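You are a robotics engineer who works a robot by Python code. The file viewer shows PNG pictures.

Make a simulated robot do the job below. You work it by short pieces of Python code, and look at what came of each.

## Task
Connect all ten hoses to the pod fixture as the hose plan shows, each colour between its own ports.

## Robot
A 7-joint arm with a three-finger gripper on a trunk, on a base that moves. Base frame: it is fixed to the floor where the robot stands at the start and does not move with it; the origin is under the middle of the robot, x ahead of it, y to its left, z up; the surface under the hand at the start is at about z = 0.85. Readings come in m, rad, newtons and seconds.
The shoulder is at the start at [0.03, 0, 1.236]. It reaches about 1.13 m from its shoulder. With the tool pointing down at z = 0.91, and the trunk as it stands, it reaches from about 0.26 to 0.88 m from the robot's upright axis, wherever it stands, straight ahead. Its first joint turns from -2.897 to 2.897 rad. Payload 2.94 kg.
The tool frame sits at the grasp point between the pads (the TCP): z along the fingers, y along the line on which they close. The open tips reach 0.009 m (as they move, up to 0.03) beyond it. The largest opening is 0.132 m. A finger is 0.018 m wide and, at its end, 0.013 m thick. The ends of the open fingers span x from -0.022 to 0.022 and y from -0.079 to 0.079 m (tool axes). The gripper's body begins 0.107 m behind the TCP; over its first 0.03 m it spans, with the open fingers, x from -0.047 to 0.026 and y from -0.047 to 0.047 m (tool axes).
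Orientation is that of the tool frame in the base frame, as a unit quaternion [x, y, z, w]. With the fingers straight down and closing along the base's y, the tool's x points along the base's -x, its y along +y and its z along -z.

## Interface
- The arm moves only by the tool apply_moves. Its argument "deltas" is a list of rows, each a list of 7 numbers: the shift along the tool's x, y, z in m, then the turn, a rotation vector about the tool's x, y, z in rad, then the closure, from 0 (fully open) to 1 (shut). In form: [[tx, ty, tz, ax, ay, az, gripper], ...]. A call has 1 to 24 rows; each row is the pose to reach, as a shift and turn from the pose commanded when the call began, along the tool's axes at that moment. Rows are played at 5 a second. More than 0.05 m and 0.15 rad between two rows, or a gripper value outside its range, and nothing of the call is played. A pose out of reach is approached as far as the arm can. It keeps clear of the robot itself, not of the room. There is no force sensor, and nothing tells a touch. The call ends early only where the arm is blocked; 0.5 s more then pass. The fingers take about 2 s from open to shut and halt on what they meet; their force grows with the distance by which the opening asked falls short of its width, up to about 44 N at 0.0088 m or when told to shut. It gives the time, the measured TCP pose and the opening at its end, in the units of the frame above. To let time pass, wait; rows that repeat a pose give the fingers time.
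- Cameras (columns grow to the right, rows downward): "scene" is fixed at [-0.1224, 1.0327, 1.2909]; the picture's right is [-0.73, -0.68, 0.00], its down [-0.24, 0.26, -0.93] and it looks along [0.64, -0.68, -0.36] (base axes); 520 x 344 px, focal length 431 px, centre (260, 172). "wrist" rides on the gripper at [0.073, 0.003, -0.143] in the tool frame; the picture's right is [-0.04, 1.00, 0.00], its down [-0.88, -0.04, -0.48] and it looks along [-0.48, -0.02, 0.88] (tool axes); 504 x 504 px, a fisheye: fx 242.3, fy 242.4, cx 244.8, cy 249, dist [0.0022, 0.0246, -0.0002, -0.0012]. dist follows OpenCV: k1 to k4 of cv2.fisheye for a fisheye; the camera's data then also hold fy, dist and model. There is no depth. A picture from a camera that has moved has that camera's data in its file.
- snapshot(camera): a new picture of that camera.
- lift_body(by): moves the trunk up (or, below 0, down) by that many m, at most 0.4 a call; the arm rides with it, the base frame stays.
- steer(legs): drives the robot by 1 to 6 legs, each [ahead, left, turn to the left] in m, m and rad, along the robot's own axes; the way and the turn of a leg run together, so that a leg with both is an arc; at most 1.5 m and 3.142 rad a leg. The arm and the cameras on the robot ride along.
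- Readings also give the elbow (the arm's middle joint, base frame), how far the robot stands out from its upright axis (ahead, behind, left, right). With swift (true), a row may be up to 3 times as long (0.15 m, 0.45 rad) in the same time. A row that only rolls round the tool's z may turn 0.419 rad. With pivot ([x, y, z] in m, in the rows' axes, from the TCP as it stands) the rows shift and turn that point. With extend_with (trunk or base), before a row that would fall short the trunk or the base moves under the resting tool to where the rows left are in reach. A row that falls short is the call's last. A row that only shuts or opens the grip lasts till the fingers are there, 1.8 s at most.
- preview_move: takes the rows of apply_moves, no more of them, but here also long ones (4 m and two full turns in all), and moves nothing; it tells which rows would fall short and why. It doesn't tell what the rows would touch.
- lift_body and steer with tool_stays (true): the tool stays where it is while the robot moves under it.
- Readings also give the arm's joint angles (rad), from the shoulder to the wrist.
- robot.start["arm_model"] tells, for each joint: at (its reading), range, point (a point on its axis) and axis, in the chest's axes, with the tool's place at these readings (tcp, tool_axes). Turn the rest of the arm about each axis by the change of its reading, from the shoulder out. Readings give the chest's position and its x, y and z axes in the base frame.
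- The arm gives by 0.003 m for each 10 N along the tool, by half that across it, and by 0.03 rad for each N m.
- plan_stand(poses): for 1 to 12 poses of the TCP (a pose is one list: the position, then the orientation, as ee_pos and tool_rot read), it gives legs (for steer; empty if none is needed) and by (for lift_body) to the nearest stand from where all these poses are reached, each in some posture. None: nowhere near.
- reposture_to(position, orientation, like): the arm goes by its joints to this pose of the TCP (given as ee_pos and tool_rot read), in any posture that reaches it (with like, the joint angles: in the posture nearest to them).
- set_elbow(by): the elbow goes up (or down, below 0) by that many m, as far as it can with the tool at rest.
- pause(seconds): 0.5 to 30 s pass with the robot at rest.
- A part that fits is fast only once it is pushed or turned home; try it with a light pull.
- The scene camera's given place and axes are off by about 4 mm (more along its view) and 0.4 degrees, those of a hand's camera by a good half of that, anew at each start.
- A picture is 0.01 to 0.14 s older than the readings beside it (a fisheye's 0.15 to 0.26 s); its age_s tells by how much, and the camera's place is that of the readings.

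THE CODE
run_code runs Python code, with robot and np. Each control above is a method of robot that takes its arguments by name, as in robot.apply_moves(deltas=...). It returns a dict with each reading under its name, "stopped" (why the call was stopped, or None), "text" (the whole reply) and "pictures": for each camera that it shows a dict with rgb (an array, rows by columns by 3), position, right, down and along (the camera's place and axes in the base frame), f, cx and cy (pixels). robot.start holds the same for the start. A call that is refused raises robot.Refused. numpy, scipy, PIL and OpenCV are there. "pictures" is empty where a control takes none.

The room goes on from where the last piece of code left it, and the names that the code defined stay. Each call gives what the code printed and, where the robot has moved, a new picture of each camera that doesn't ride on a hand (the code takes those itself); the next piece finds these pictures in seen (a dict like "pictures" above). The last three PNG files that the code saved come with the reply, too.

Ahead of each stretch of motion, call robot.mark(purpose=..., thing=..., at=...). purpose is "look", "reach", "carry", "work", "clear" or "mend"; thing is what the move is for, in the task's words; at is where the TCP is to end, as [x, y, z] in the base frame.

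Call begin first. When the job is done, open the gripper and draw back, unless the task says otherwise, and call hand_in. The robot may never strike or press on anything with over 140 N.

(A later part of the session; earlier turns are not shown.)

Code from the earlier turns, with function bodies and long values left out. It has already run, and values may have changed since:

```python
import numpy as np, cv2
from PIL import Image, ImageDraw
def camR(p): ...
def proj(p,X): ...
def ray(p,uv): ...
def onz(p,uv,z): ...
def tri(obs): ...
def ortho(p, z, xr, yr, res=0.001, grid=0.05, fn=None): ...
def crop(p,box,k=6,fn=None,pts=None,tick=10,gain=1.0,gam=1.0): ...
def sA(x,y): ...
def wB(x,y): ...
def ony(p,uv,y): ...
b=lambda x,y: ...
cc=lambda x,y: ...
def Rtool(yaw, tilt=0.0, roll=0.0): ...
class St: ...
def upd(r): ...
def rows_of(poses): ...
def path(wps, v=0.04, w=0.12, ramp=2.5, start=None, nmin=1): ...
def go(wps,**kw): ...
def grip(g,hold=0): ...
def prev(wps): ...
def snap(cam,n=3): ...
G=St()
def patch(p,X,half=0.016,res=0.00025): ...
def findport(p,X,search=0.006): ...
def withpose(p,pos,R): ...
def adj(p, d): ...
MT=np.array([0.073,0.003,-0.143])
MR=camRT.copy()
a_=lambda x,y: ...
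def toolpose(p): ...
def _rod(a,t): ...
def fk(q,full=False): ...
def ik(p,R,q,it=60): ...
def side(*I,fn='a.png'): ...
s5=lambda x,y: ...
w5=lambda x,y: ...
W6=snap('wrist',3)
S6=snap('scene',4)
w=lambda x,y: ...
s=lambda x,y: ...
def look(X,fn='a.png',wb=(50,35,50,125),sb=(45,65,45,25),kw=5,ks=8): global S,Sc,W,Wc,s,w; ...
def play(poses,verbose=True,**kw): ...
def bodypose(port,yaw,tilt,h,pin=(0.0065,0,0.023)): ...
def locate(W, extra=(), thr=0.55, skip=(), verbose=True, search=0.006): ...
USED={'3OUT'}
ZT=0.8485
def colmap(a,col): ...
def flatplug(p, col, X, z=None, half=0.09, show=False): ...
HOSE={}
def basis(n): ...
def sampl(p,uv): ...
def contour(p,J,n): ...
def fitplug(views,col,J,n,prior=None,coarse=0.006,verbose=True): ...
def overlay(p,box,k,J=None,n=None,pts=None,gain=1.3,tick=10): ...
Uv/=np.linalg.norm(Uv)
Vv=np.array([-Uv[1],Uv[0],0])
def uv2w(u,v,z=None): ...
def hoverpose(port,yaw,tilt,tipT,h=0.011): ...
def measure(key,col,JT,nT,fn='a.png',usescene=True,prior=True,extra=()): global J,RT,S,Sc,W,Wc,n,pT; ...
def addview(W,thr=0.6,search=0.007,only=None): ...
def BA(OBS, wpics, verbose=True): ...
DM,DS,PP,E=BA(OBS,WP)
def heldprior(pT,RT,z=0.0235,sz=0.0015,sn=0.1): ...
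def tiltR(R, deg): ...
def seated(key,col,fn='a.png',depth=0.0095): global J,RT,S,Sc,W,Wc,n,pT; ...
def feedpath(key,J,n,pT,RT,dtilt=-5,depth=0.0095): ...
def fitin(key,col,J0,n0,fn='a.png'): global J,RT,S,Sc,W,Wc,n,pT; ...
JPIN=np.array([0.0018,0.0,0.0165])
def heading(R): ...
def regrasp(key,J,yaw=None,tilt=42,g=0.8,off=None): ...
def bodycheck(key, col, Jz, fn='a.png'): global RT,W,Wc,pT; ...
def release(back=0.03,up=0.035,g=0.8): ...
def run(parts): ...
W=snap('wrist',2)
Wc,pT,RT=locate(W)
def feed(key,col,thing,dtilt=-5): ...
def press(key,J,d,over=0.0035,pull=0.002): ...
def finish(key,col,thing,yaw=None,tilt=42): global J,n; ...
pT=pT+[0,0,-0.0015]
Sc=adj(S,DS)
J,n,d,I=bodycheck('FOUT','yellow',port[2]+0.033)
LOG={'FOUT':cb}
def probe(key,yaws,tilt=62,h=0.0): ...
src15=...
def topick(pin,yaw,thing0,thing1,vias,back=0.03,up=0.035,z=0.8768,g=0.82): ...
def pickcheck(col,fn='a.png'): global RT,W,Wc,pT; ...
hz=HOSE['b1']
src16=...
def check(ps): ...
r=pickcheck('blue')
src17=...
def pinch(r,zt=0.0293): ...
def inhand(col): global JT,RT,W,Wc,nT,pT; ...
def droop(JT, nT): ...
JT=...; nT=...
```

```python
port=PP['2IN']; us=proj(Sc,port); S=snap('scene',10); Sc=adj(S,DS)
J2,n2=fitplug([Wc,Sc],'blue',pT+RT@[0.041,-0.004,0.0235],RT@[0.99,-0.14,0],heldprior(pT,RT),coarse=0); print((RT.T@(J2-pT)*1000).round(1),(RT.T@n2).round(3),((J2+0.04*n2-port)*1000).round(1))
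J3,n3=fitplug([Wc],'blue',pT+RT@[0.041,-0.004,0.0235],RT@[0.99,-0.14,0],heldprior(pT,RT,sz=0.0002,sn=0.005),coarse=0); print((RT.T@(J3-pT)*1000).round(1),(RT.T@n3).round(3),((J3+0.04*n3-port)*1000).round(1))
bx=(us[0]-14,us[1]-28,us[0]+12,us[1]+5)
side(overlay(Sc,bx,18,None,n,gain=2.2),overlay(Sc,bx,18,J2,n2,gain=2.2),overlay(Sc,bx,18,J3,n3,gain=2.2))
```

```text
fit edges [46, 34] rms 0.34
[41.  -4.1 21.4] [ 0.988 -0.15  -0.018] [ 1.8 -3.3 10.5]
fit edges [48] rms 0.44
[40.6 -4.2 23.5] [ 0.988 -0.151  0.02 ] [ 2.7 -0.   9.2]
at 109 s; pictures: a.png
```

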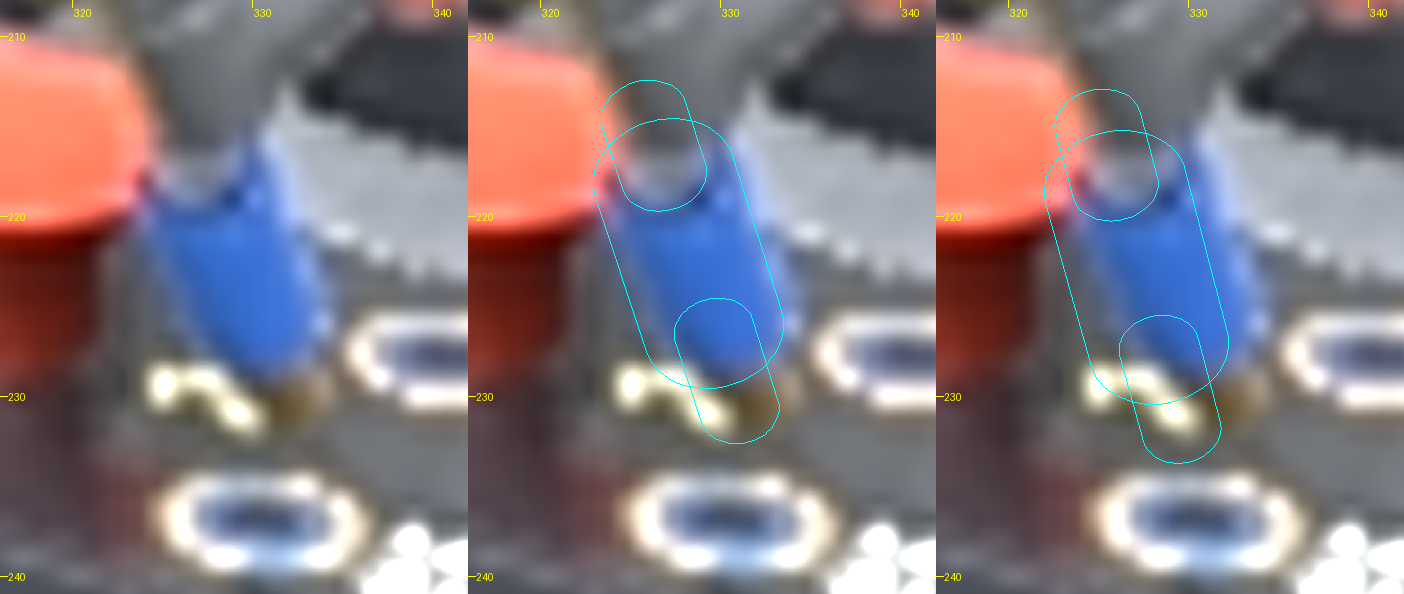

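```python
J,n=fitplug([Wc,Sc],'blue',J,n,heldprior(pT,RT),coarse=0); print((RT.T@(J-pT)*1000).round(1),(RT.T@n).round(3),((J+0.04*n-port)*1000).round(1))
t=tri([(Wc,(223.3,123.3)),(Sc,(331.9,229.8))]); f=tri([(Wc,(236,180.5)),(Sc,(326.8,217.6))]); print((t[0]-port)*1000,t[1],RT.T@(f[0]-pT)*1000,f[1],np.linalg.norm(t[0]-f[0]))
side(overlay(Sc,bx,14,J,n,gain=2.2))
```

```text
fit edges [46, 28] rms 0.34
[41.1 -4.1 22.1] [ 0.982 -0.144 -0.121] [ 1.  -6.1 12.2]
[ 1.5895407  -5.42645199 11.80748358] [array([-0.09,  0.08]), array([0.03, 0.03])] [40.3870203  -4.17039527 21.35588953] [array([ 0.14, -0.17]), array([-0.05, -0.07])] 0.040595607941052506
at 109 s; pictures: a.png
```

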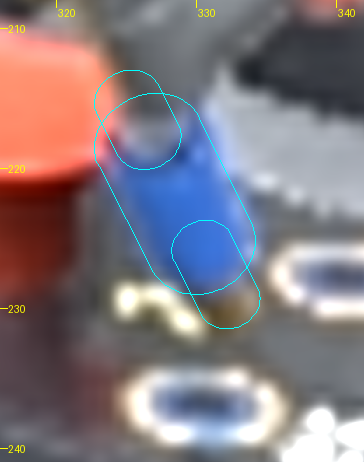

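```python
src18 = r'''
def feedpath(key,J,n,pT,RT,R1=None,dtilt=-5,depth=0.0105):
    port=PP[key]; off=pT-G.cp; R1=G.cR if R1 is None else R1
    F=J-0.0105*n; FT=G.cR.T@(F-pT); n=R1@G.cR.T@n; g0=np.arccos(-n[2]); h=n*[1,1,0]; h/=np.linalg.norm(h)+1e-9
    ax=lambda g:-h*np.sin(g)+np.array([0,0,np.cos(g)])
    k=np.sin(g0)/0.5; Z=np.array([0,0,1.0])
    def wp(c,d,fr):
        R=tiltR(R1,dtilt*(1-fr)); return (port+c*k*h-d*Z+0.0505*ax(g0*fr)-R@FT-off,R,1.0)
    a=path([wp(0.0009,-0.004,1)],v=0.007,w=0.07,ramp=1.0)
    a+=[wp(0.0007,-0.0005,1),wp(-0.0006,0.0015,1),wp(-0.0004,0.003,1),wp(-0.0003,0.0035,0.9)]
    b=path([wp(0,0.0045,0.6),wp(0,0.006,0.3),wp(0,0.008,0.07),wp(0,depth,0)],v=0.006,w=0.05,ramp=1.0,start=a[-1])
    return a,b,n
def feed(key,col,thing,R1=None,dtilt=-5):
    fa,fb,n1=feedpath(key,J,n,pT,RT,R1,dtilt=dtilt); G.fb=fb
    if not check(fa+fb): return False
    robot.mark(purpose='work',thing=thing,at=[float(x) for x in fb[-1][0]])
    play(fa); fitin(key,col,PP[key]-0.037*n1,n1,fn='b.png')
    e=(J+0.04*n-PP[key])
    if np.hypot(e[0],e[1])>0.003 or e[2]>-0.0012: print('not caught'); return False
    return feed2(key,col)
def feed2(key,col):
    play(G.fb); fitin(key,col,PP[key]+[0,0,0.033],[0,0,-1],smax=0.029)
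    e=(J+0.04*n-PP[key]); return bool(e[2]<-0.005 and np.hypot(e[0],e[1])<0.002)
'''
open('h18.py','w').write(src18); exec(src18)
J=J+[0.0002,0.0003,-0.0002]; off0=pT-G.cp
ok=feed('2IN','blue','blue hose 1 into pod 2 IN',R1=Rtool(252,69),dtilt=-9); print(ok)
```

```text
t=111.2 p=[0.2473 0.4569 0.9755] err(mm)=[-1.4  2.2  0.7] rot(deg)=[ 0.2  -0.4   0.09] w=0.0037 q=[ 0.47 -0.03  1.31  1.74  1.37  1.22 -3.02]
locate ['5OUT', '2OUT'] shift [-1.3 -0.6 -1.7] rms 0.21
fit edges [36, 27] rms 0.33
JT [39.7 -4.2 20.9] tip-port [-0.4 -0.9 -1.2] lean 28.9 true-cmd [-1.3  3.   0.4]
not caught
False
at 111 s; pictures: scene, b.png
```

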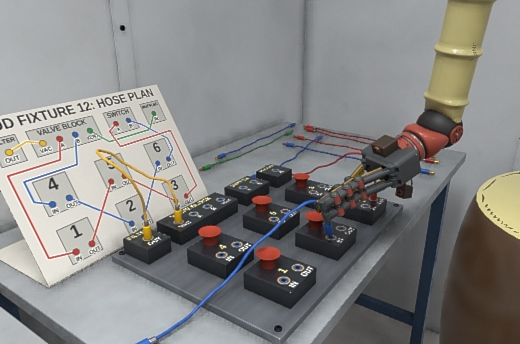

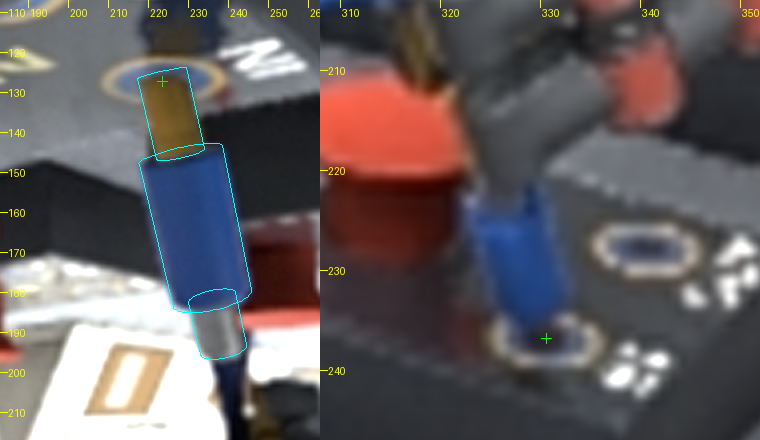

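```python
ok=feed2('2IN','blue'); print(ok)
```

```text
t=112.7 p=[0.249  0.4411 0.9764] err(mm)=[-1.1  4.1  2.2] rot(deg)=[ 0.12 -0.39 -0.25] w=0.0037 q=[ 0.46 -0.1   1.25  1.8   1.33  1.09 -2.94]
locate ['1OUT', '5IN', '5OUT', '2OUT'] shift [-1.5 -1.2 -0.6] rms 0.11
fit edges [30, 30] rms 0.26
JT [37.5 -2.1 29.3] tip-port [-0.  -0.2 -6.9] lean 5.3 true-cmd [-1.7  3.2  2.5]
True
at 113 s; pictures: scene, a.png
```

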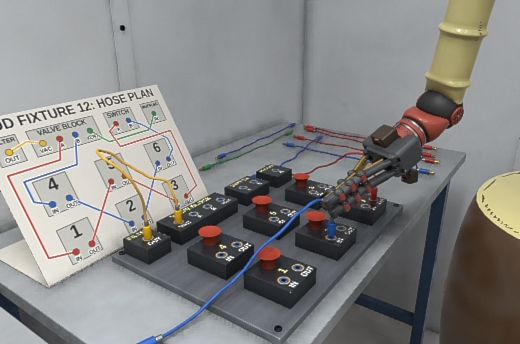

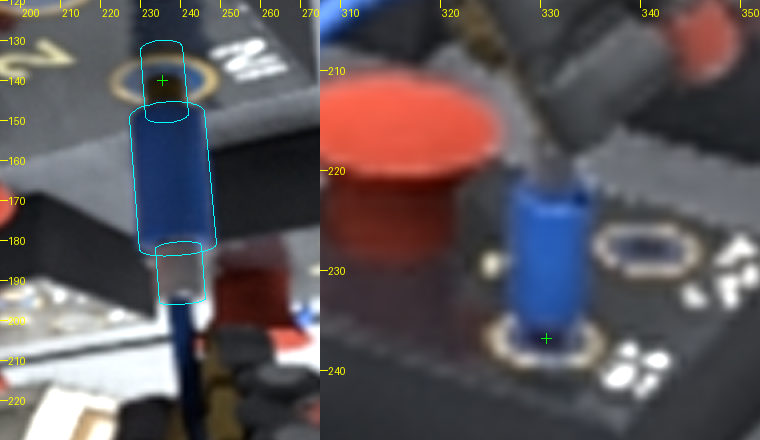

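```python
src19 = r'''
def regrasp(key,J,yaw=None,tilt=42,g=0.83,off=None,give=0.0):
    port=PP[key]; yaw=heading(G.cR) if yaw is None else yaw; R=Rtool(yaw,tilt)
    Jt=np.array([port[0],port[1],J[2]]); p=Jt-R@JPIN-off
    s0=(G.cp,G.cR,g); s1=(G.cp+[0,0,give*0.5],G.cR,g)
    return [s0,s1]+path([(p,R,g)],v=0.013,w=0.09,ramp=1.3,start=s1)
def seatfit(key,col,c):
    port=PP[key]; pr=lambda J,n: np.r_[(J+0.033*n-port)[:2]/0.0003,n[:2]/0.02]
    J,n=fitplug([c[0]],col,port+[0,0,0.0265],[0,0,-1],pr,coarse=0.002,smax=0.028,verbose=False)
    return (port[2]+0.04-J[2])*1000
def press(key,col,J,d,over=0.008,pull=0.002):
    port=PP[key]; Jt=np.array([port[0],port[1],J[2]]); p=G.cp+(Jt-(pT+RT@JPIN)); off=pT-G.cp; z0=p[2]+off[2]; r0=G.p[2]-G.cp[2]
    R=G.cR; play([(p,R,0.88),(p,R,1.0),(p,R,1.0)]+path([(p+[0,0,-(0.0135-d)-over],R,1.0)],v=0.0045,ramp=1.0,start=(p,R,1.0)))
    Wb=snap('wrist',2); ca=locate(Wb,skip=(key,),verbose=False); give=ca[1][2]-G.cp[2]-off[2]
    c=G.cp+[0,0,max(give,0)+pull]; play([(G.cp+[0,0,max(give,0)*0.8],R,1.0),(c,R,1.0),(c,R,1.0)])
    Wd=snap('wrist',2); cb=locate(Wd,skip=(key,),verbose=False); LOG[key]=cb
    print('travel %.1f, give on push %.1f, rise on pull %.2f, give on pull %.1f, depth %.1f'%((z0-ca[1][2])*1000,give*1000,(cb[1]-ca[1])[2]*1000,(cb[1][2]-c[2]-off[2])*1000,seatfit(key,col,cb)))
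    return crop(Wb,(215,180,275,250),5,gain=1.6),crop(Wd,(215,180,275,250),5,gain=1.6)
def finish(key,col,thing,yaw=None,tilt=42,g=0.83,offz=0.0018):
    global J,n
    ps=regrasp(key,J,yaw,tilt,g,off=np.r_[(pT-G.cp)[:2],offz],give=max(0,pT[2]-G.cp[2]-offz))
    if not check(ps): return
    robot.mark(purpose='reach',thing=thing,at=[float(x) for x in ps[-1][0]]); play(ps)
    J,n,d,I=bodycheck(key,col,J[2]); G.d=d
    if d<0.0035 or np.linalg.norm(RT.T@(J-pT)-JPIN)>0.005: print('look first'); side(I); return
    robot.mark(purpose='work',thing=thing,at=[float(x) for x in G.cp+[0,0,-0.007]])
    A,B=press(key,col,J,d); side(I,A,B); USED.add(key)
'''
open('h19.py','w').write(src19); exec(src19)
print('reference depth',seatfit('FOUT','yellow',LOG['FOUT']))
finish('2IN','blue','blue hose 1 plug in pod 2 IN',yaw=246)
```

```text
reference depth 16.06027013148892
t=115.2 p=[0.2493 0.4324 0.943 ] err(mm)=[-1.9  2.1  1.7] rot(deg)=[-0.02  0.11 -0.19] w=0.0226 q=[ 0.31 -0.24  1.24  1.89  1.41  0.74 -2.78]
locate ['SB', '5IN', '5OUT', '2OUT'] shift [-0.7  0.3  0.2] rms 0.20
fit edges [30] rms 0.38
depth 6.2 JT [-0.8  2.8 18.7] true-cmd [-1.3  1.5  2.6]
t=117.7 p=[0.2488 0.4346 0.9345] err(mm)=[-2.   2.5  8.4] rot(deg)=[ 0.65 -0.06 -0.11] w=0.0137 q=[ 0.32 -0.22  1.27  1.86  1.42  0.75 -2.8 ]
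t=118.4 p=[0.249  0.435  0.9346] err(mm)=[-1.8  2.9 -0.7] rot(deg)=[ 0.05  0.46 -0.22] w=0.0137 q=[ 0.31 -0.23  1.26  1.87  1.42  0.74 -2.79]
travel 8.1, give on push 7.2, rise on pull 0.45, give on pull -1.6, depth 14.2
at 118 s; pictures: scene, a.png
```

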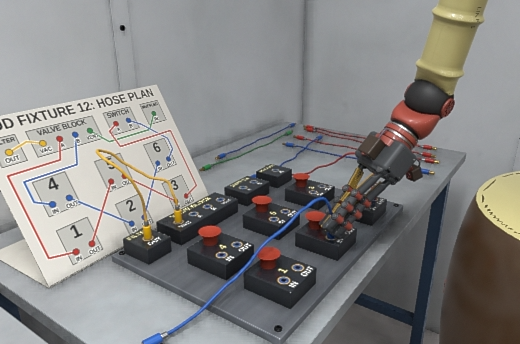

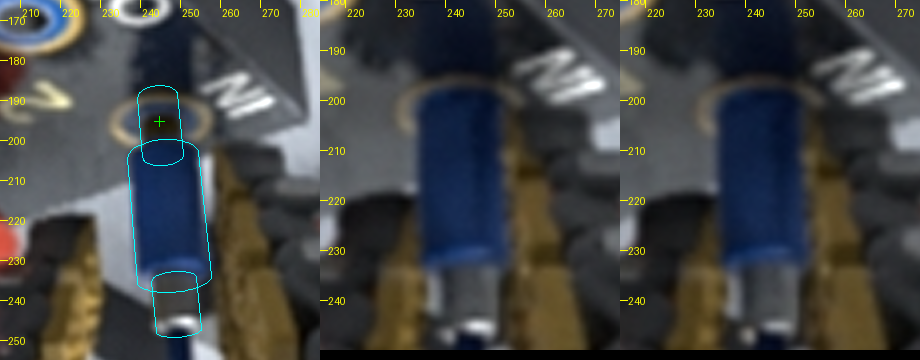

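```python
S=snap('scene',4); Sc=adj(S,DS); Wc=LOG['2IN'][0]
X=onz(Sc,(152.5,340.5),ZT+0.008); print(X); u=proj(Wc,X); print(u)
side(crop(Sc,(125,295,215,344),8,gain=1.2),crop(Wc,(u[0]-60,u[1]-40,u[0]+50,u[1]+40),5,gain=1.2,pts=[u]))
```

```text
[0.3089158  0.79008945 0.8565    ]
[290.5529422  266.45428103]
at 118 s; pictures: a.png
```

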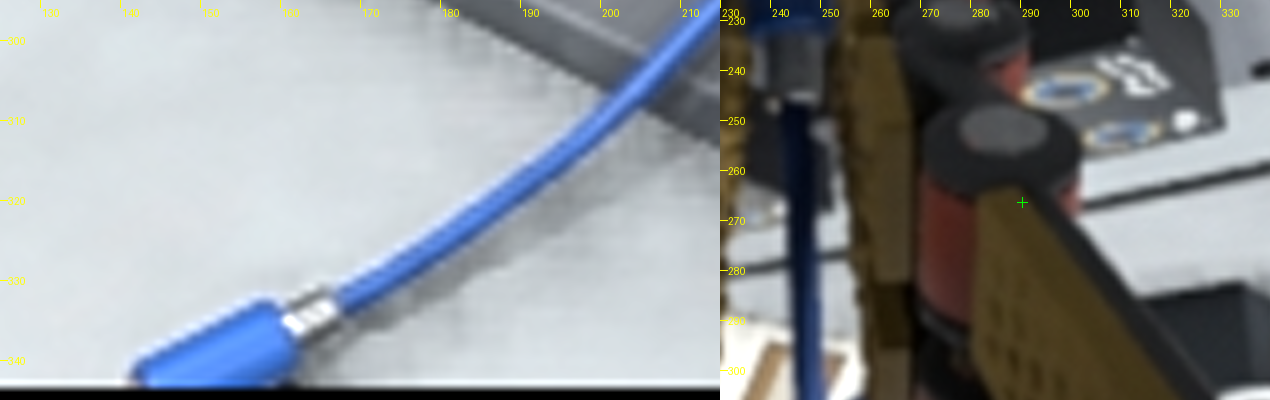

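```python
src20 = r'''
def topre(pre,Rp,thing0,thing1,vias,back=0.03,up=0.035,g=0.8):
    a,w1=release(back,up,g=0.82)
    p1=path([w1,(vias[0][0],vias[0][1],0.8)],start=a[-1],v=0.046,w=0.14,ramp=1.5)
    p2=path([(p,R,g) for p,R in vias[1:]]+[(pre,Rp,g)],start=p1[-1],v=0.046,w=0.145,ramp=2)
    if not check(a+p1+p2): return False
    return run([(('clear',thing0),a+p1),(('reach',thing1),p2)])
'''
open('h20.py','w').write(src20); exec(src20)
f=onz(Sc,(166.5,332.5),ZT+0.008); nn=X-f; nn[2]=0; nn/=np.linalg.norm(nn); yw=np.degrees(np.arctan2(nn[1],nn[0])); print(f,yw)
pre=X-nn*0.053; pre[2]=ZT+0.029+0.05
topre(pre,Rtool(yw),'blue hose 1','blue hose 1, free end',[(np.array([0.235,0.40,1.075]),Rtool(235,30)),(np.array([0.27,0.60,1.10]),Rtool(160,10)),(pre+[0,-0.005,0.07],Rtool(yw+8,1))])
W=snap('wrist',3); Wc,pT,RT=locate(W); S=snap('scene',3); Sc=adj(S,DS)
r=flatplug(Wc,'blue',X[:2]); print(r)
side(crop(W,(150,90,350,370),2.5,gain=1.1,tick=20,pts=[proj(Wc,r['C']),proj(Wc,r['pin']+[0,0,0.004])]),crop(S,(125,260,235,344),7,gain=1.2,pts=[proj(Sc,r['C']),proj(Sc,r['pin']+[0,0,0.004])]))
```

```text
[0.30760165 0.76754202 0.8565    ] 86.66434884782063
t=121.0 p=[0.2329 0.4027 1.0751] err(mm)=[-2.7  1.6 -1.4] rot(deg)=[-0.04 -0.35  0.06] w=0.0259 q=[ 0.25 -0.42  0.72  2.27  1.    0.59 -2.07]
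t=126.1 p=[0.3067 0.7404 0.9279] err(mm)=[ 0.3  2.1 -1.1] rot(deg)=[-0.01 -0.32 -0.23] w=0.0259 q=[-0.74  0.67  0.09  1.88 -0.01  0.49  2.38]
locate ['VA', 'VB', '1IN'] shift [-0.3  0.9  0.2] rms 0.10
{'C': array([0.31019693, 0.79022679, 0.8555    ]), 'n': array([0.15566363, 0.98781012, 0.        ]), 'yaw': 81.04471326215085, 'pin': array([0.30408095, 0.73753654, 0.8485    ]), 'hyaw': 86.50639068564587, 'sc': 0.6932643055915833}
at 126 s; pictures: scene, a.png
```

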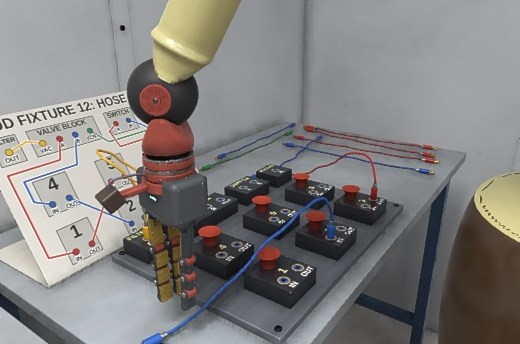

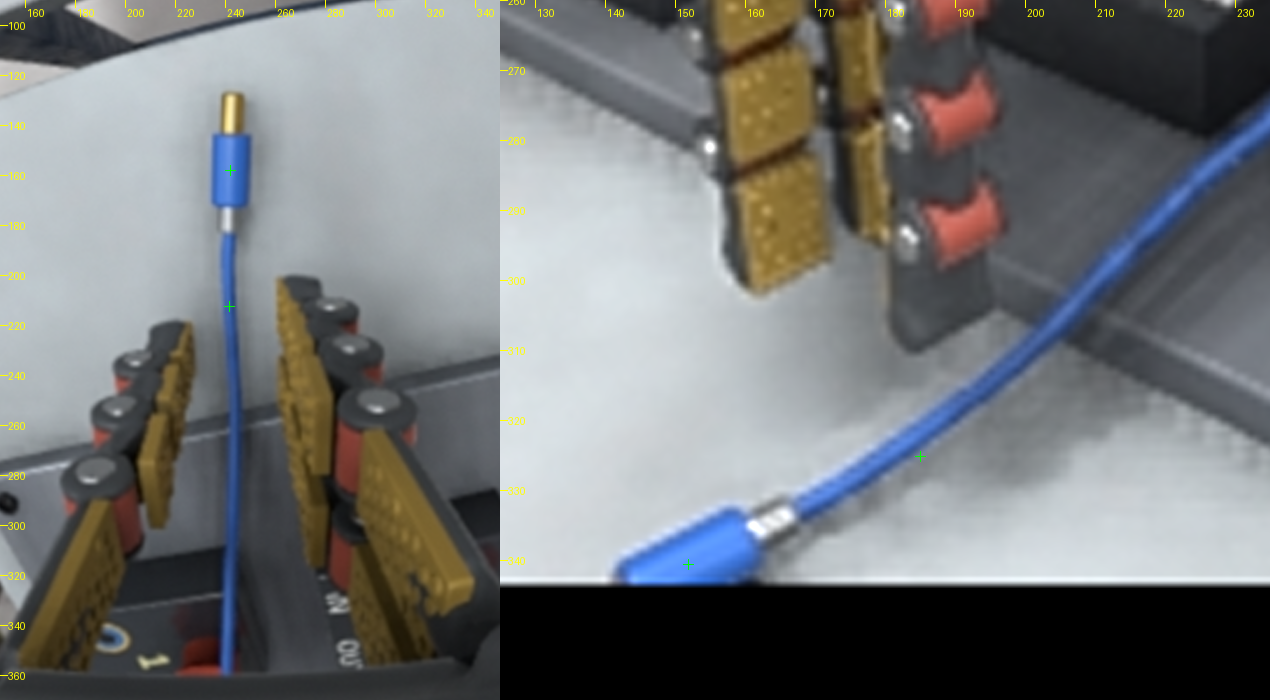

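```python
off=pT-G.cp; pk=r['pin']+[0,0,0.0294+0.0035]-off; Rp=Rtool(85)
ps=path([(pk+[0,0,0.015],Rp,0.82),(pk,Rp,0.86)],v=0.025,ramp=1.5)+[(pk,Rp,1.0)]
robot.mark(purpose='reach',thing='blue hose 1, free end',at=list(pk)); play(ps)
inhand('blue'); JT,nT=droop(JT,nT); OFF=np.array([0.0,0.002,0.0012])
ph,Rh=hoverpose(PP['4OUT'],103,64,JT+0.04*nT,h=0.011)
ps=path([(pk+[0.0,-0.005,0.06],Rtool(87,8),1),([0.34,0.63,1.04],Rtool(98,45),1),(ph+[-0.003,0.012,0.035],Rtool(103,62),1),(ph,Rh,1)],v=0.035)
if G.w>0.002 and check(ps):
    robot.mark(purpose='carry',thing='blue hose 1, free end',at=list(ph)); play(ps)
    measure('4OUT','blue',JT,nT)
```

```text
t=128.3 p=[0.3029 0.7371 0.881 ] err(mm)=[-0.6  2.2 -0.9] rot(deg)=[-0.1  -0.4   0.06] w=0.0034 q=[-0.74  0.73  0.13  1.86 -0.01  0.41  2.41]
in hand [41.5 -0.3 23.6] [0.998 0.049 0.029]
t=131.7 p=[0.3721 0.5648 0.9901] err(mm)=[0.1 2.9 0. ] rot(deg)=[-0.18 -0.15 -0.19] w=0.0034 q=[-0.8   0.88  0.13  1.67 -0.87  1.4   2.75]
locate ['VA', 'VB', 'VENT', '4IN', '4OUT', '1IN'] shift [-0.3  2.6 -1.2] rms 0.11
fit edges [46, 45] rms 0.37
JT [40.2 -3.3 30.1] nT [ 0.979 -0.084  0.185] tip-port [ 4.7 -9.3  5.5] lean 16.0 true-cmd [ 1.5  5.4 -0.1]
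at 132 s; pictures: scene, a.png
```

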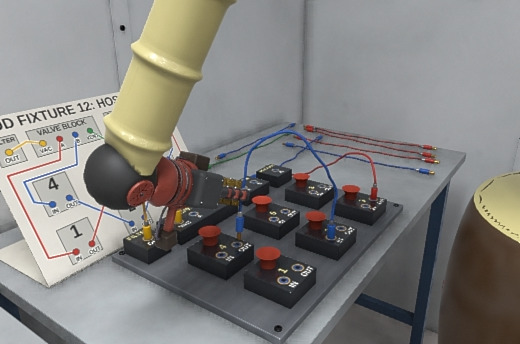

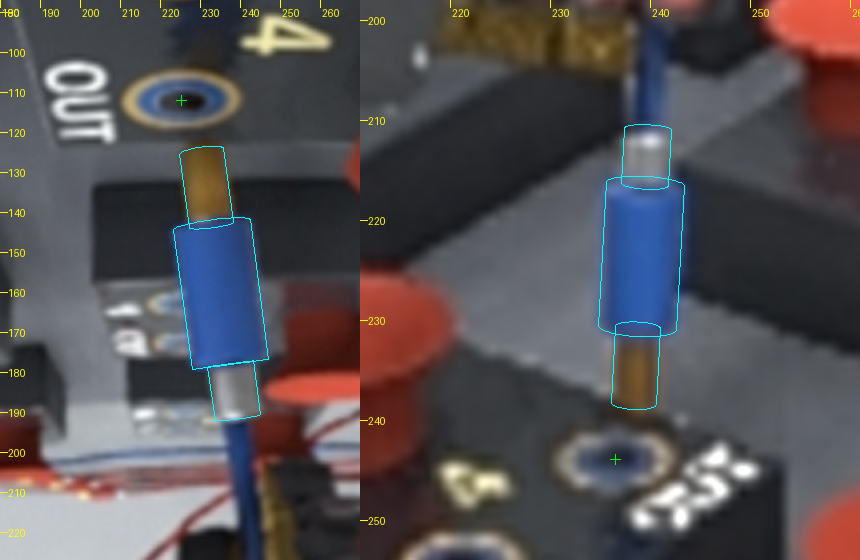

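```python
J,n=fitplug([Wc,Sc],'blue',J,n,heldprior(pT,RT,z=0.028,sz=0.005,sn=0.3),coarse=0); print((RT.T@(J-pT)*1000).round(1),(RT.T@n).round(3),((J+0.04*n-PP['4OUT'])*1000).round(1))
src18=src18.replace("e[2]>-0.0012","e[2]>-0.0008"); open('h18.py','w').write(src18); exec(src18)
ok=feed('4OUT','blue','blue hose 1 into pod 4 OUT',dtilt=-5); print(ok)
```

```text
fit edges [46, 45] rms 0.17
[40.2 -3.3 30.3] [ 0.98  -0.085  0.18 ] [ 4.7 -9.3  5.5]
t=133.6 p=[0.3654 0.5759 0.9816] err(mm)=[-1.3  4.   0. ] rot(deg)=[-0.09 -0.14 -0.41] w=0.0034 q=[-0.81  0.89  0.13  1.65 -0.86  1.4   2.76]
locate ['VA', 'VB', '4IN', '1IN', '1OUT'] shift [-0.1  3.5 -0.4] rms 0.10
fit edges [36, 35] rms 0.29
JT [40.4 -3.2 31. ] tip-port [-0.1  1.3 -2. ] lean 16.3 true-cmd [0.9 5.4 1.5]
t=134.7 p=[0.3601 0.5832 0.9769] err(mm)=[-0.8  3.2 -0.1] rot(deg)=[-0.06 -0.11 -0.16] w=0.0034 q=[-0.82  0.86  0.13  1.67 -0.82  1.33  2.74]
locate ['VA', '4IN', '1IN', '1OUT'] shift [0.5 0.8 0.8] rms 0.30
fit edges [30, 30] rms 0.23
JT [40.1 -2.2 27.6] tip-port [ 0.  -0.6 -4.8] lean 8.2 true-cmd [1.  4.3 3. ]
False
at 135 s; pictures: scene, b.png, a.png
```

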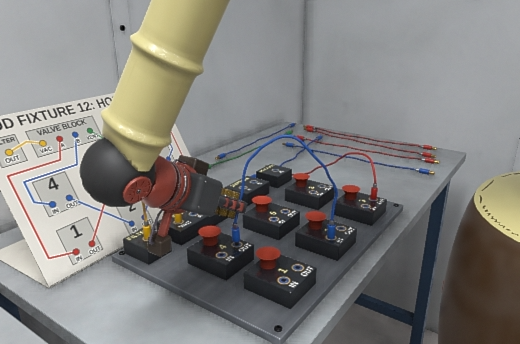

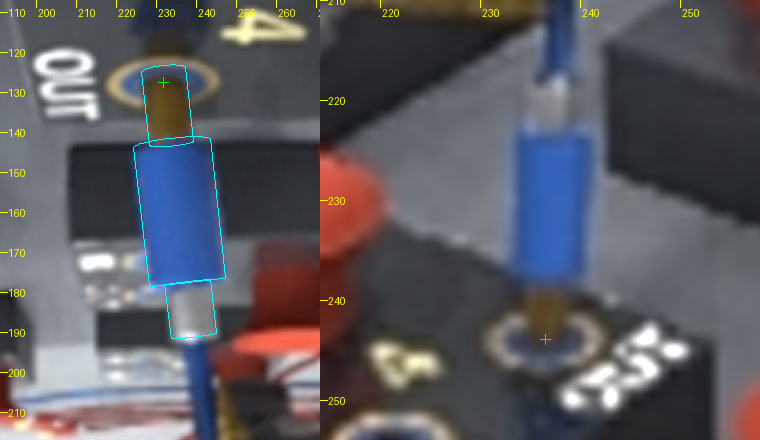

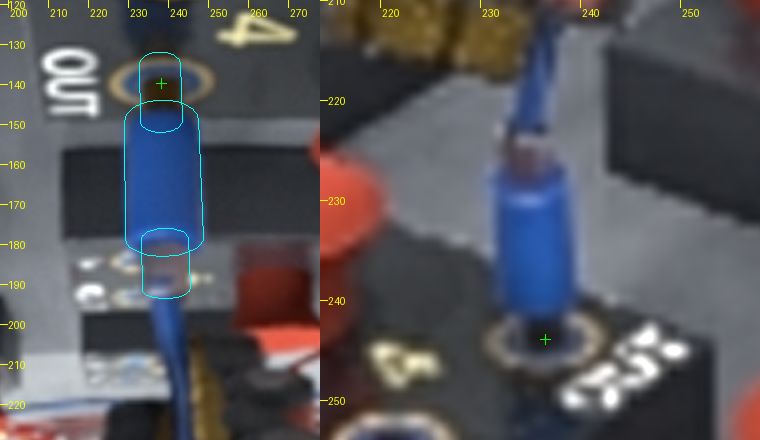

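```python
dv=(PP['4OUT']-J)*[1,1,0]; print(dv*1000)
play([(G.cp+dv*0.6,G.cR,1.0),(G.cp+dv*1.15+[0,0,-0.0005],G.cR,1.0)])
fitin('4OUT','blue',PP['4OUT']+[0,0,0.033],[0,0,-1],smax=0.029)
```

```text
[ 1.47063085 -4.92491662 -0.        ]
t=135.6 p=[0.3613 0.578  0.9766] err(mm)=[-1.3  3.7  0.1] rot(deg)=[ 0.18 -0.05 -0.27] w=0.0034 q=[-0.81  0.85  0.14  1.68 -0.83  1.32  2.74]
locate ['VA', 'VB', 'VENT', '4IN', '1IN', '1OUT'] shift [ 0.1  2.5 -0.6] rms 0.10
fit edges [30, 30] rms 0.22
JT [39.  -2.6 24.2] tip-port [ 0.2 -0.4 -5. ] lean 5.8 true-cmd [0.3 5.9 0.8]
at 136 s; pictures: scene, a.png
```

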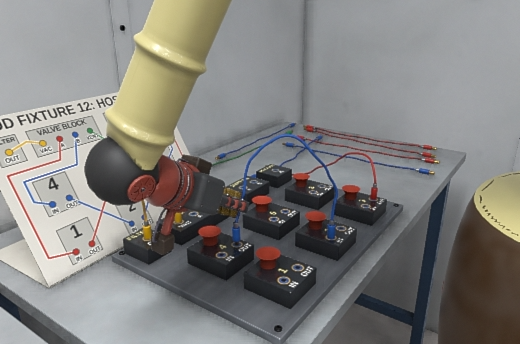

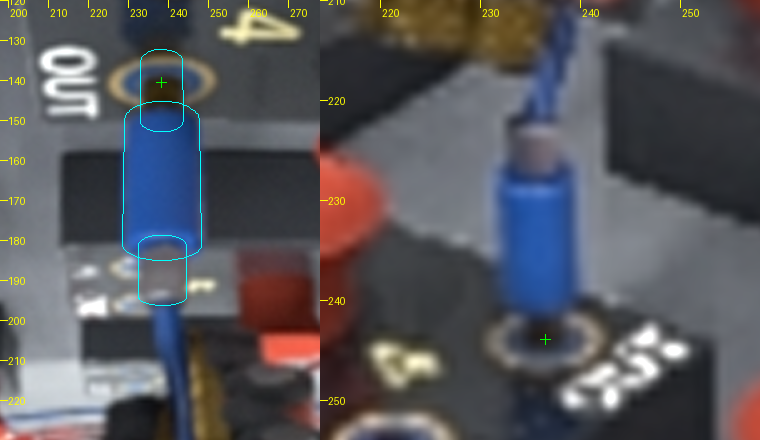

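```python
finish('4OUT','blue','blue hose 1 plug in pod 4 OUT',yaw=105,offz=0.001)
```

```text
t=138.1 p=[0.3585 0.5819 0.9451] err(mm)=[-0.7  2.3  1.2] rot(deg)=[-0.2   0.02 -0.14] w=0.0226 q=[-0.75  0.75  0.17  1.78 -0.78  1.01  2.68]
locate ['VA', 'VB', '4IN', '1IN', '1OUT'] shift [ 0.2  0.7 -0.8] rms 0.16
fit edges [30] rms 0.33
depth 5.0 JT [ 3.1  3.6 15.3] true-cmd [0.6 3.8 1.3]
t=140.5 p=[0.3598 0.5832 0.932 ] err(mm)=[0.8 1.5 4.6] rot(deg)=[-0.55 -0.3   0.06] w=0.0136 q=[-0.75  0.78  0.17  1.75 -0.78  1.01  2.69]
t=141.4 p=[0.3599 0.5827 0.9321] err(mm)=[ 0.9  1.  -3.8] rot(deg)=[ 0.06 -0.17 -0.04] w=0.0136 q=[-0.75  0.76  0.18  1.77 -0.78  1.    2.69]
travel 10.0, give on push 6.5, rise on pull -1.19, give on pull -3.2, depth 14.5
at 141 s; pictures: scene, a.png
```

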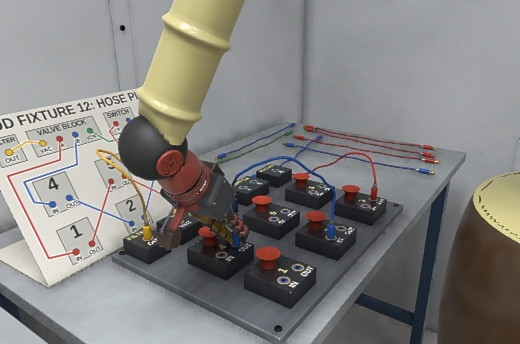

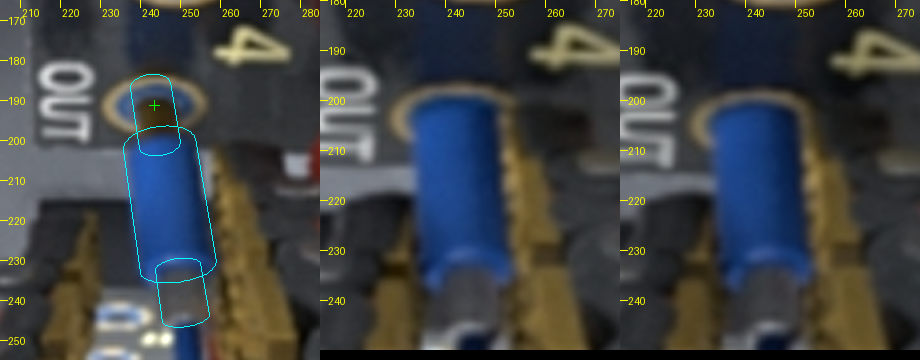

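```python
src21 = r'''
def topick(pin,yaw,thing0,thing1,vias,back=0.03,up=0.035,z=0.8752,g=0.82,dxy=(0.002,0.0)):
    a,w1=release(back,up,g=0.82); pk=np.array([pin[0]+dxy[0],pin[1]+dxy[1],z]); Rp=Rtool(yaw)
    p1=path([w1,(vias[0][0],vias[0][1],0.8)],start=a[-1],v=0.046,w=0.14,ramp=1.5)
    p2=path([(p,R,0.8) for p,R in vias[1:]]+[(pk+[0,0,0.05],Rp,g),(pk,Rp,g)],start=p1[-1],v=0.047,w=0.14,ramp=2)
    print(len(p1),len(p2))
    if not check(a+p1+p2): return False
    return run([(('clear',thing0),a+p1),(('reach',thing1),p2)])
'''
open('h21.py','w').write(src21); exec(src21)
hz=HOSE['r1']
if topick(hz['pin'],190,'blue hose 1','red hose 2',[(np.array([0.335,0.63,1.12]),Rtool(120,28)),(np.array([0.35,0.45,1.15]),Rtool(150,12)),(np.array([0.375,0.05,1.07]),Rtool(186,1))]):
    r=pickcheck('red')
```

```text
6 23
t=143.9 p=[0.3329 0.6343 1.1215] err(mm)=[-2.7  3.2 -0. ] rot(deg)=[ 0.12  0.11 -0.22] w=0.0263 q=[-0.79  0.36  0.08  1.92 -0.57  1.    2.21]
t=148.9 p=[ 0.3837 -0.1891  0.8797] err(mm)=[-4.  -1.4  3. ] rot(deg)=[ 0.03 -0.34 -0.48] w=0.0235 q=[ 0.84  1.01  0.11  1.23  0.01  0.79 -1.01]
pin in hand [-0.9  3.  30.7] body [52.   2.9 23.6] yaw -171.0 true-cmd [-1.2 -1.4  4. ]
at 149 s; pictures: scene, a.png
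```

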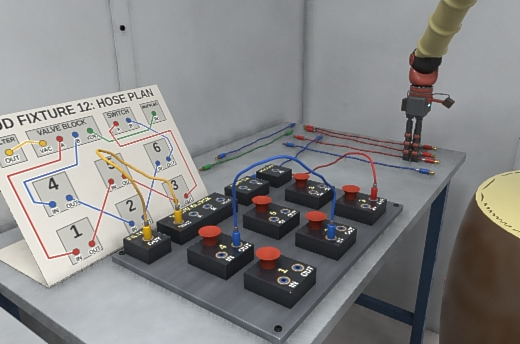

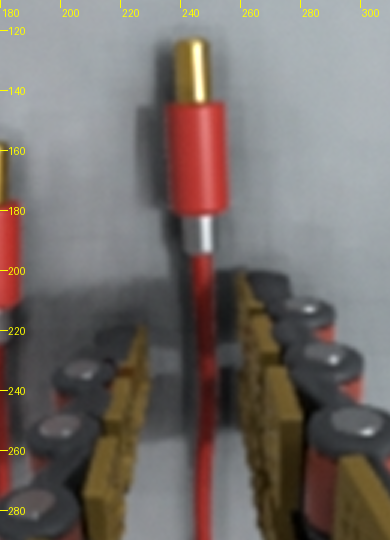

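```python
if pinch(r):
    inhand('red'); JT,nT=droop(JT,nT); c0=G.cp.copy()
    OFF=np.array([0.0,0.002,0.0012])
    ph,Rh=hoverpose(PP['5IN'],252,65,JT+0.04*nT,h=0.012); L=uv2w(-515,185)
    p1=path([(c0+[0.004,0,0.05],Rtool(190,3),1),([0.46,-0.15,1.11],Rtool(208,25),1),([0.53,-0.03,1.30],Rtool(242,50),1),([0.47,0.28,1.35],Rtool(262,55),1),([0.43,L[1]-0.22,1.345],Rtool(268,55),1),([L[0]+0.005,L[1]-0.09,1.27],Rtool(270,55),1),([L[0]+0.005,L[1]-0.09,1.20],Rtool(270,55),1),([0.41,0.58,1.12],Rtool(264,59),1),(ph+[0.008,0.01,0.045],Rtool(255,64),1),(ph,Rh,1)],v=0.044,ramp=4.6)
    print(len(p1),L)
    if check(p1):
        robot.mark(purpose='carry',thing='red hose 2',at=list(ph)); play(p1)
        measure('5IN','red',JT,nT)
```

```text
t=150.3 p=[ 0.3847 -0.1862  0.877 ] err(mm)=[-3.4 -1.7  1.7] rot(deg)=[ 0.    0.   -0.36] w=0.0034 q=[ 0.84  1.01  0.11  1.23  0.    0.79 -1.01]
in hand [40.8 -1.3 23.6] [ 0.999 -0.047  0.027]
43 [0.39292807 0.77573732 0.89520051]
t=160.7 p=[0.3722 0.4703 0.9924] err(mm)=[-2.6 -0.2  1.8] rot(deg)=[-0.25  0.02 -0.14] w=0.0034 q=[ 0.29  0.37  0.73  1.84  1.51  1.14 -2.93]
locate ['VA', 'VB', 'VENT', 'SA', '1IN', '1OUT', '5IN', '5OUT'] shift [-1.3 -0.1 -0.9] rms 0.18
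fit edges [41, 33] rms 0.26
JT [40.1 -4.1 22.6] nT [ 0.989 -0.149  0.002] tip-port [ 1.4 -5.1 13.9] lean 26.5 true-cmd [-1.4 -0.9  1.7]
at 161 s; pictures: scene, a.png
```

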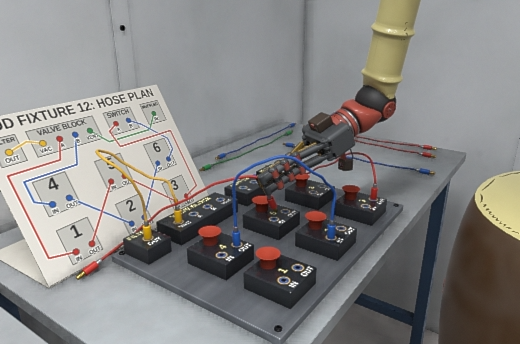

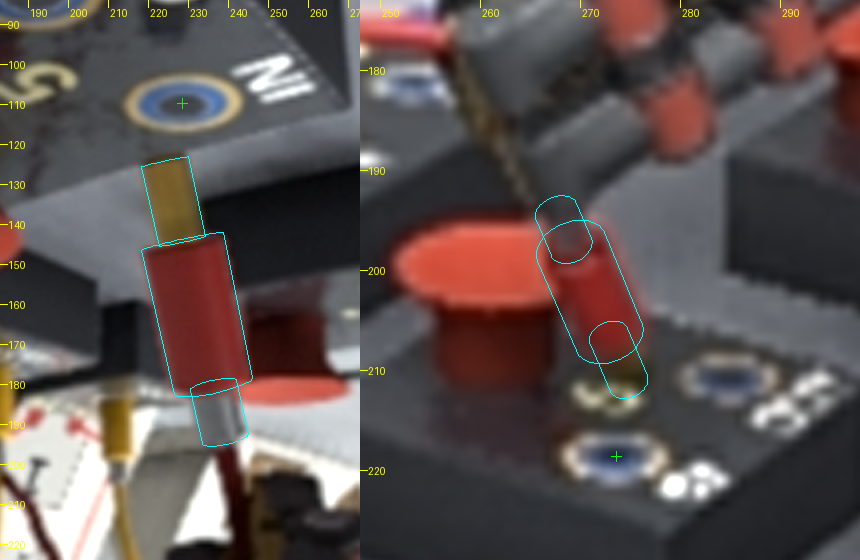

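```python
src18=src18.replace("wp(0,0.008,0.07),wp(0,depth,0)]","wp(0,0.008,0.11),wp(0,depth,0.05)]").replace("e[2]<-0.005 and","e[2]<-0.0042 and"); open('h18.py','w').write(src18); exec(src18)
J=J+[0,-0.0004,0.0002]
ok=feed('5IN','red','red hose 2 into pod 5 IN',dtilt=-6); print(ok)
if ok:
    Image.open('a.png').save('b.png'); finish('5IN','red','red hose 2 plug in pod 5 IN',yaw=248,offz=0.0017)
```

```text
t=162.5 p=[0.3727 0.4778 0.9747] err(mm)=[-0.9  3.3  0.6] rot(deg)=[-0.13 -0.25 -0.06] w=0.0034 q=[ 0.28  0.4   0.75  1.82  1.53  1.12 -2.96]
locate ['VENT', 'SA', '1IN', '1OUT', '5OUT'] shift [ 0.1 -0.8  0.8] rms 0.21
fit edges [36, 25] rms 0.17
JT [39.6 -4.5 20. ] tip-port [ 0.3 -0.6 -1. ] lean 25.7 true-cmd [-0.8  1.7  1.9]
t=164.0 p=[0.3758 0.4606 0.9755] err(mm)=[0.6 2.5 3.6] rot(deg)=[ 0.43 -0.3  -0.01] w=0.0034 q=[ 0.29  0.37  0.72  1.83  1.48  1.05 -2.9 ]
locate ['VB', 'VENT', 'SA', '1IN', '1OUT', '5OUT', '2OUT'] shift [-0.1  0.2 -0.2] rms 0.19
fit edges [29, 26] rms 0.21
JT [34.6 -2.2 21.7] tip-port [ 0.4 -0.7  0.6] lean 4.3 true-cmd [-0.2  2.2  6.1]
False
at 164 s; pictures: scene, b.png, a.png
```

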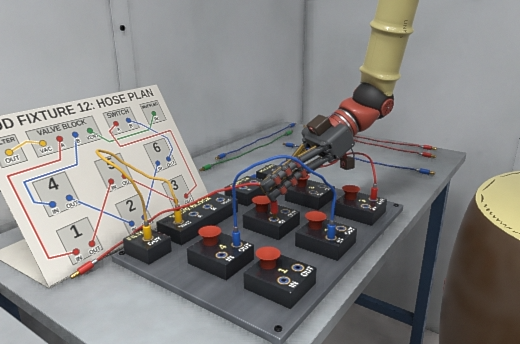

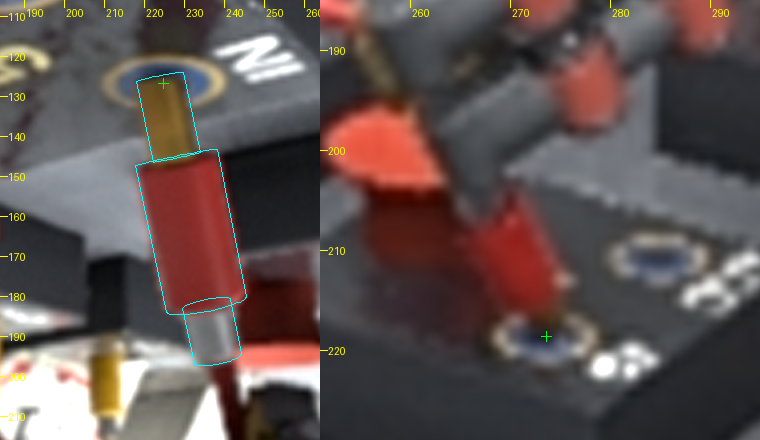

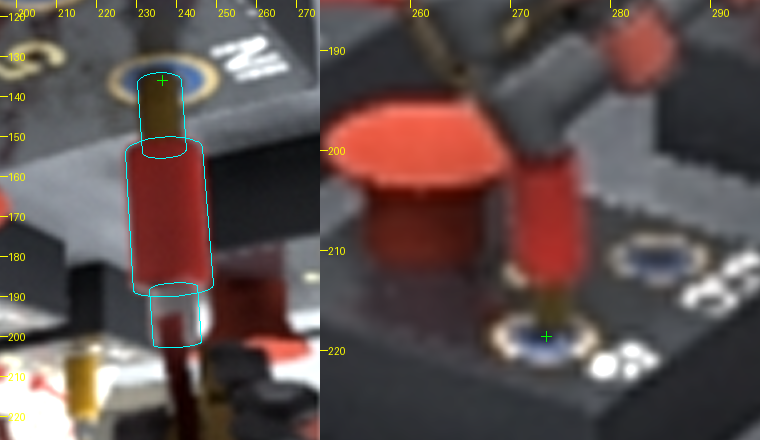

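```python
hs=np.array([[x,y,z] for x in (-0.016,0.016) for y in (-0.016,0.016) for z in (-0.028,0.0)])
ims=[]
for Sx,Wx in ((adj(S6,DS),adj(W6,DM)),(Sc,Wc)):
    P=Wx['position']+hs@camR(Wx).T; c=proj(Sx,Wx['position']); ims.append(crop(Sx,(c[0]-22,c[1]-22,c[0]+22,c[1]+22),10,pts=list(proj(Sx,P)),gain=1.4))
side(*ims)
def housing(p,R):
    P=p+(MT+hs@MR.T)@R.T; return P.mean(0),P[:,2].min()
for yaw in (240,246,252,258):
    p,R=hoverpose(PP['5IN'],yaw,73,np.array([0.079,-0.009,0.0226]),h=-0.003); c,zb=housing(p,R); d=c-PP['3OUT']; print(yaw,'u,v',round(d@Uv*1000),round(d@Vv*1000),'bottom',round((zb-PP['3OUT'][2])*1000),check(path([(p+[0,0,0.01],R,1)])))
```

```text
240 u,v -73 12 bottom 28 True
246 u,v -62 26 bottom 28 True
252 u,v -52 41 bottom 28 True
258 u,v -44 57 bottom 28 True
at 164 s; pictures: scene, a.png
```

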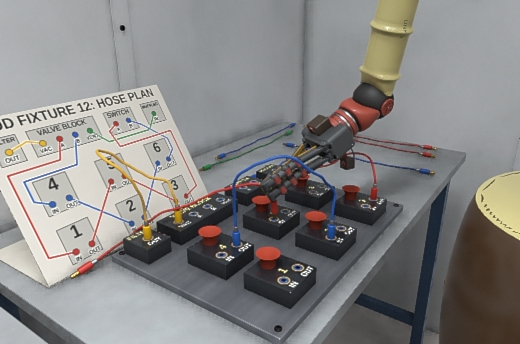

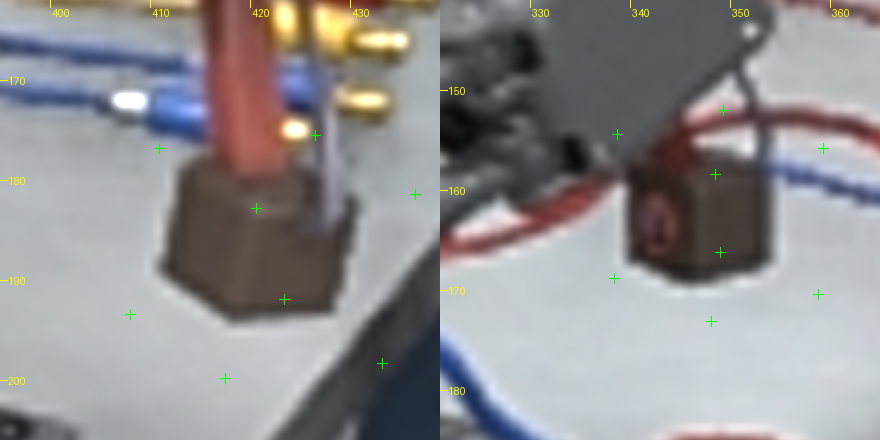

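```python
hs=np.array([[x,y,z] for x in (-0.012,0.012) for y in (-0.012,0.012) for z in (-0.023,0.0)])
JT=np.array([0.0401,-0.0038,0.0226]); nT=np.array([0.99,-0.12,0.05]); OFF=np.array([-0.0008,0.0017,0.0018])
ph,Rh=hoverpose(PP['5IN'],246,72,JT+0.04*nT,h=0.007)
robot.mark(purpose='mend',thing='red hose 2',at=list(ph))
ps=path([(G.cp+[0,0.002,0.012],tiltR(G.cR,3),1),(ph,Rh,1)],v=0.009,w=0.08,ramp=1.5)
if check(ps): play(ps); measure('5IN','red',JT,nT)
```

```text
t=165.7 p=[0.3701 0.4628 0.9856] err(mm)=[-0.9  1.2  0.3] rot(deg)=[-0.34 -0.18 -0.1 ] w=0.0034 q=[ 0.34  0.37  0.86  1.8   1.62  1.25 -3.03]
locate ['VENT', 'SA', '1IN', '1OUT', '5IN', '5OUT'] shift [-1.2 -0.9 -0.3] rms 0.21
fit edges [45, 37] rms 0.37
JT [40.5 -3.6 18.6] nT [ 0.999 -0.035 -0.001] tip-port [-5.  -5.7  7.5] lean 18.7 true-cmd [-0.3  0.9  1.1]
at 166 s; pictures: scene, a.png
```

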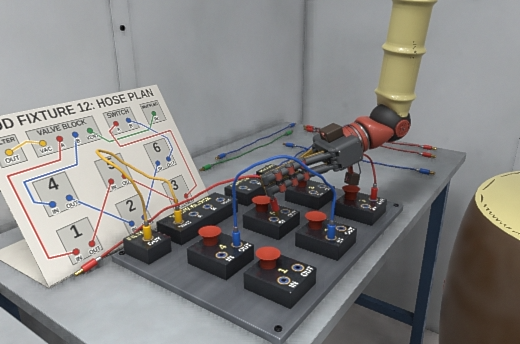

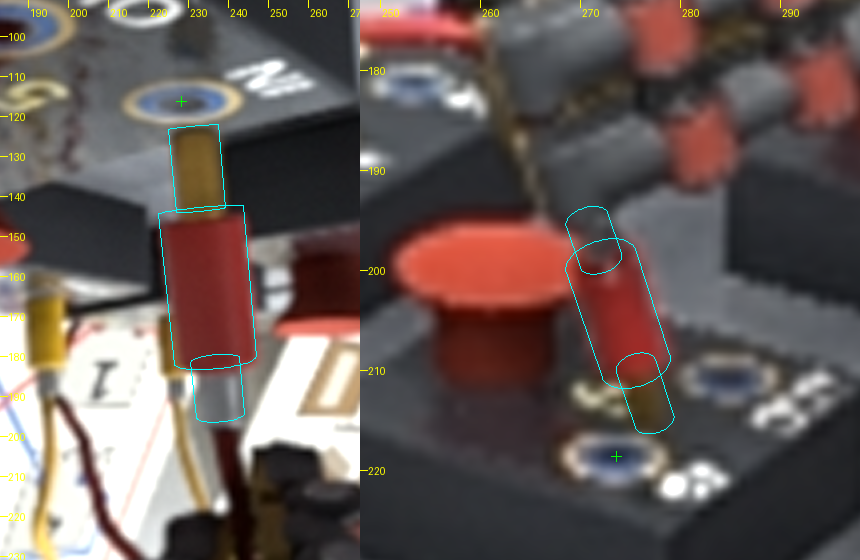

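```python
J,n=fitplug([Wc,Sc],'red',J,n,heldprior(pT,RT,z=0.02,sz=0.005,sn=0.3),coarse=0); print((RT.T@(J-pT)*1000).round(1),(RT.T@n).round(3),((J+0.04*n-PP['5IN'])*1000).round(1))
src18=src18.replace("e[2]>-0.0008","e[2]>-0.0017"); open('h18.py','w').write(src18); exec(src18)
ok=feed('5IN','red','red hose 2 into pod 5 IN',dtilt=-8); print(ok)
```

```text
fit edges [48, 38] rms 0.32
[40.5 -3.9 18.1] [ 0.999 -0.026  0.024] [-5.  -5.2  7.4]
t=167.5 p=[0.3734 0.4684 0.9768] err(mm)=[-2.3  2.4  1.9] rot(deg)=[ 0.   -0.08 -0.16] w=0.0034 q=[ 0.32  0.37  0.89  1.76  1.63  1.24 -3.02]
locate ['SA', '5OUT'] shift [-0.2 -0.9 -1.3] rms 0.21
fit edges [38, 28] rms 0.34
JT [39.5 -4.3 18. ] tip-port [-0.8  0.1 -1.4] lean 15.4 true-cmd [-1.9  1.   2.2]
not caught
False
at 168 s; pictures: scene, b.png
```

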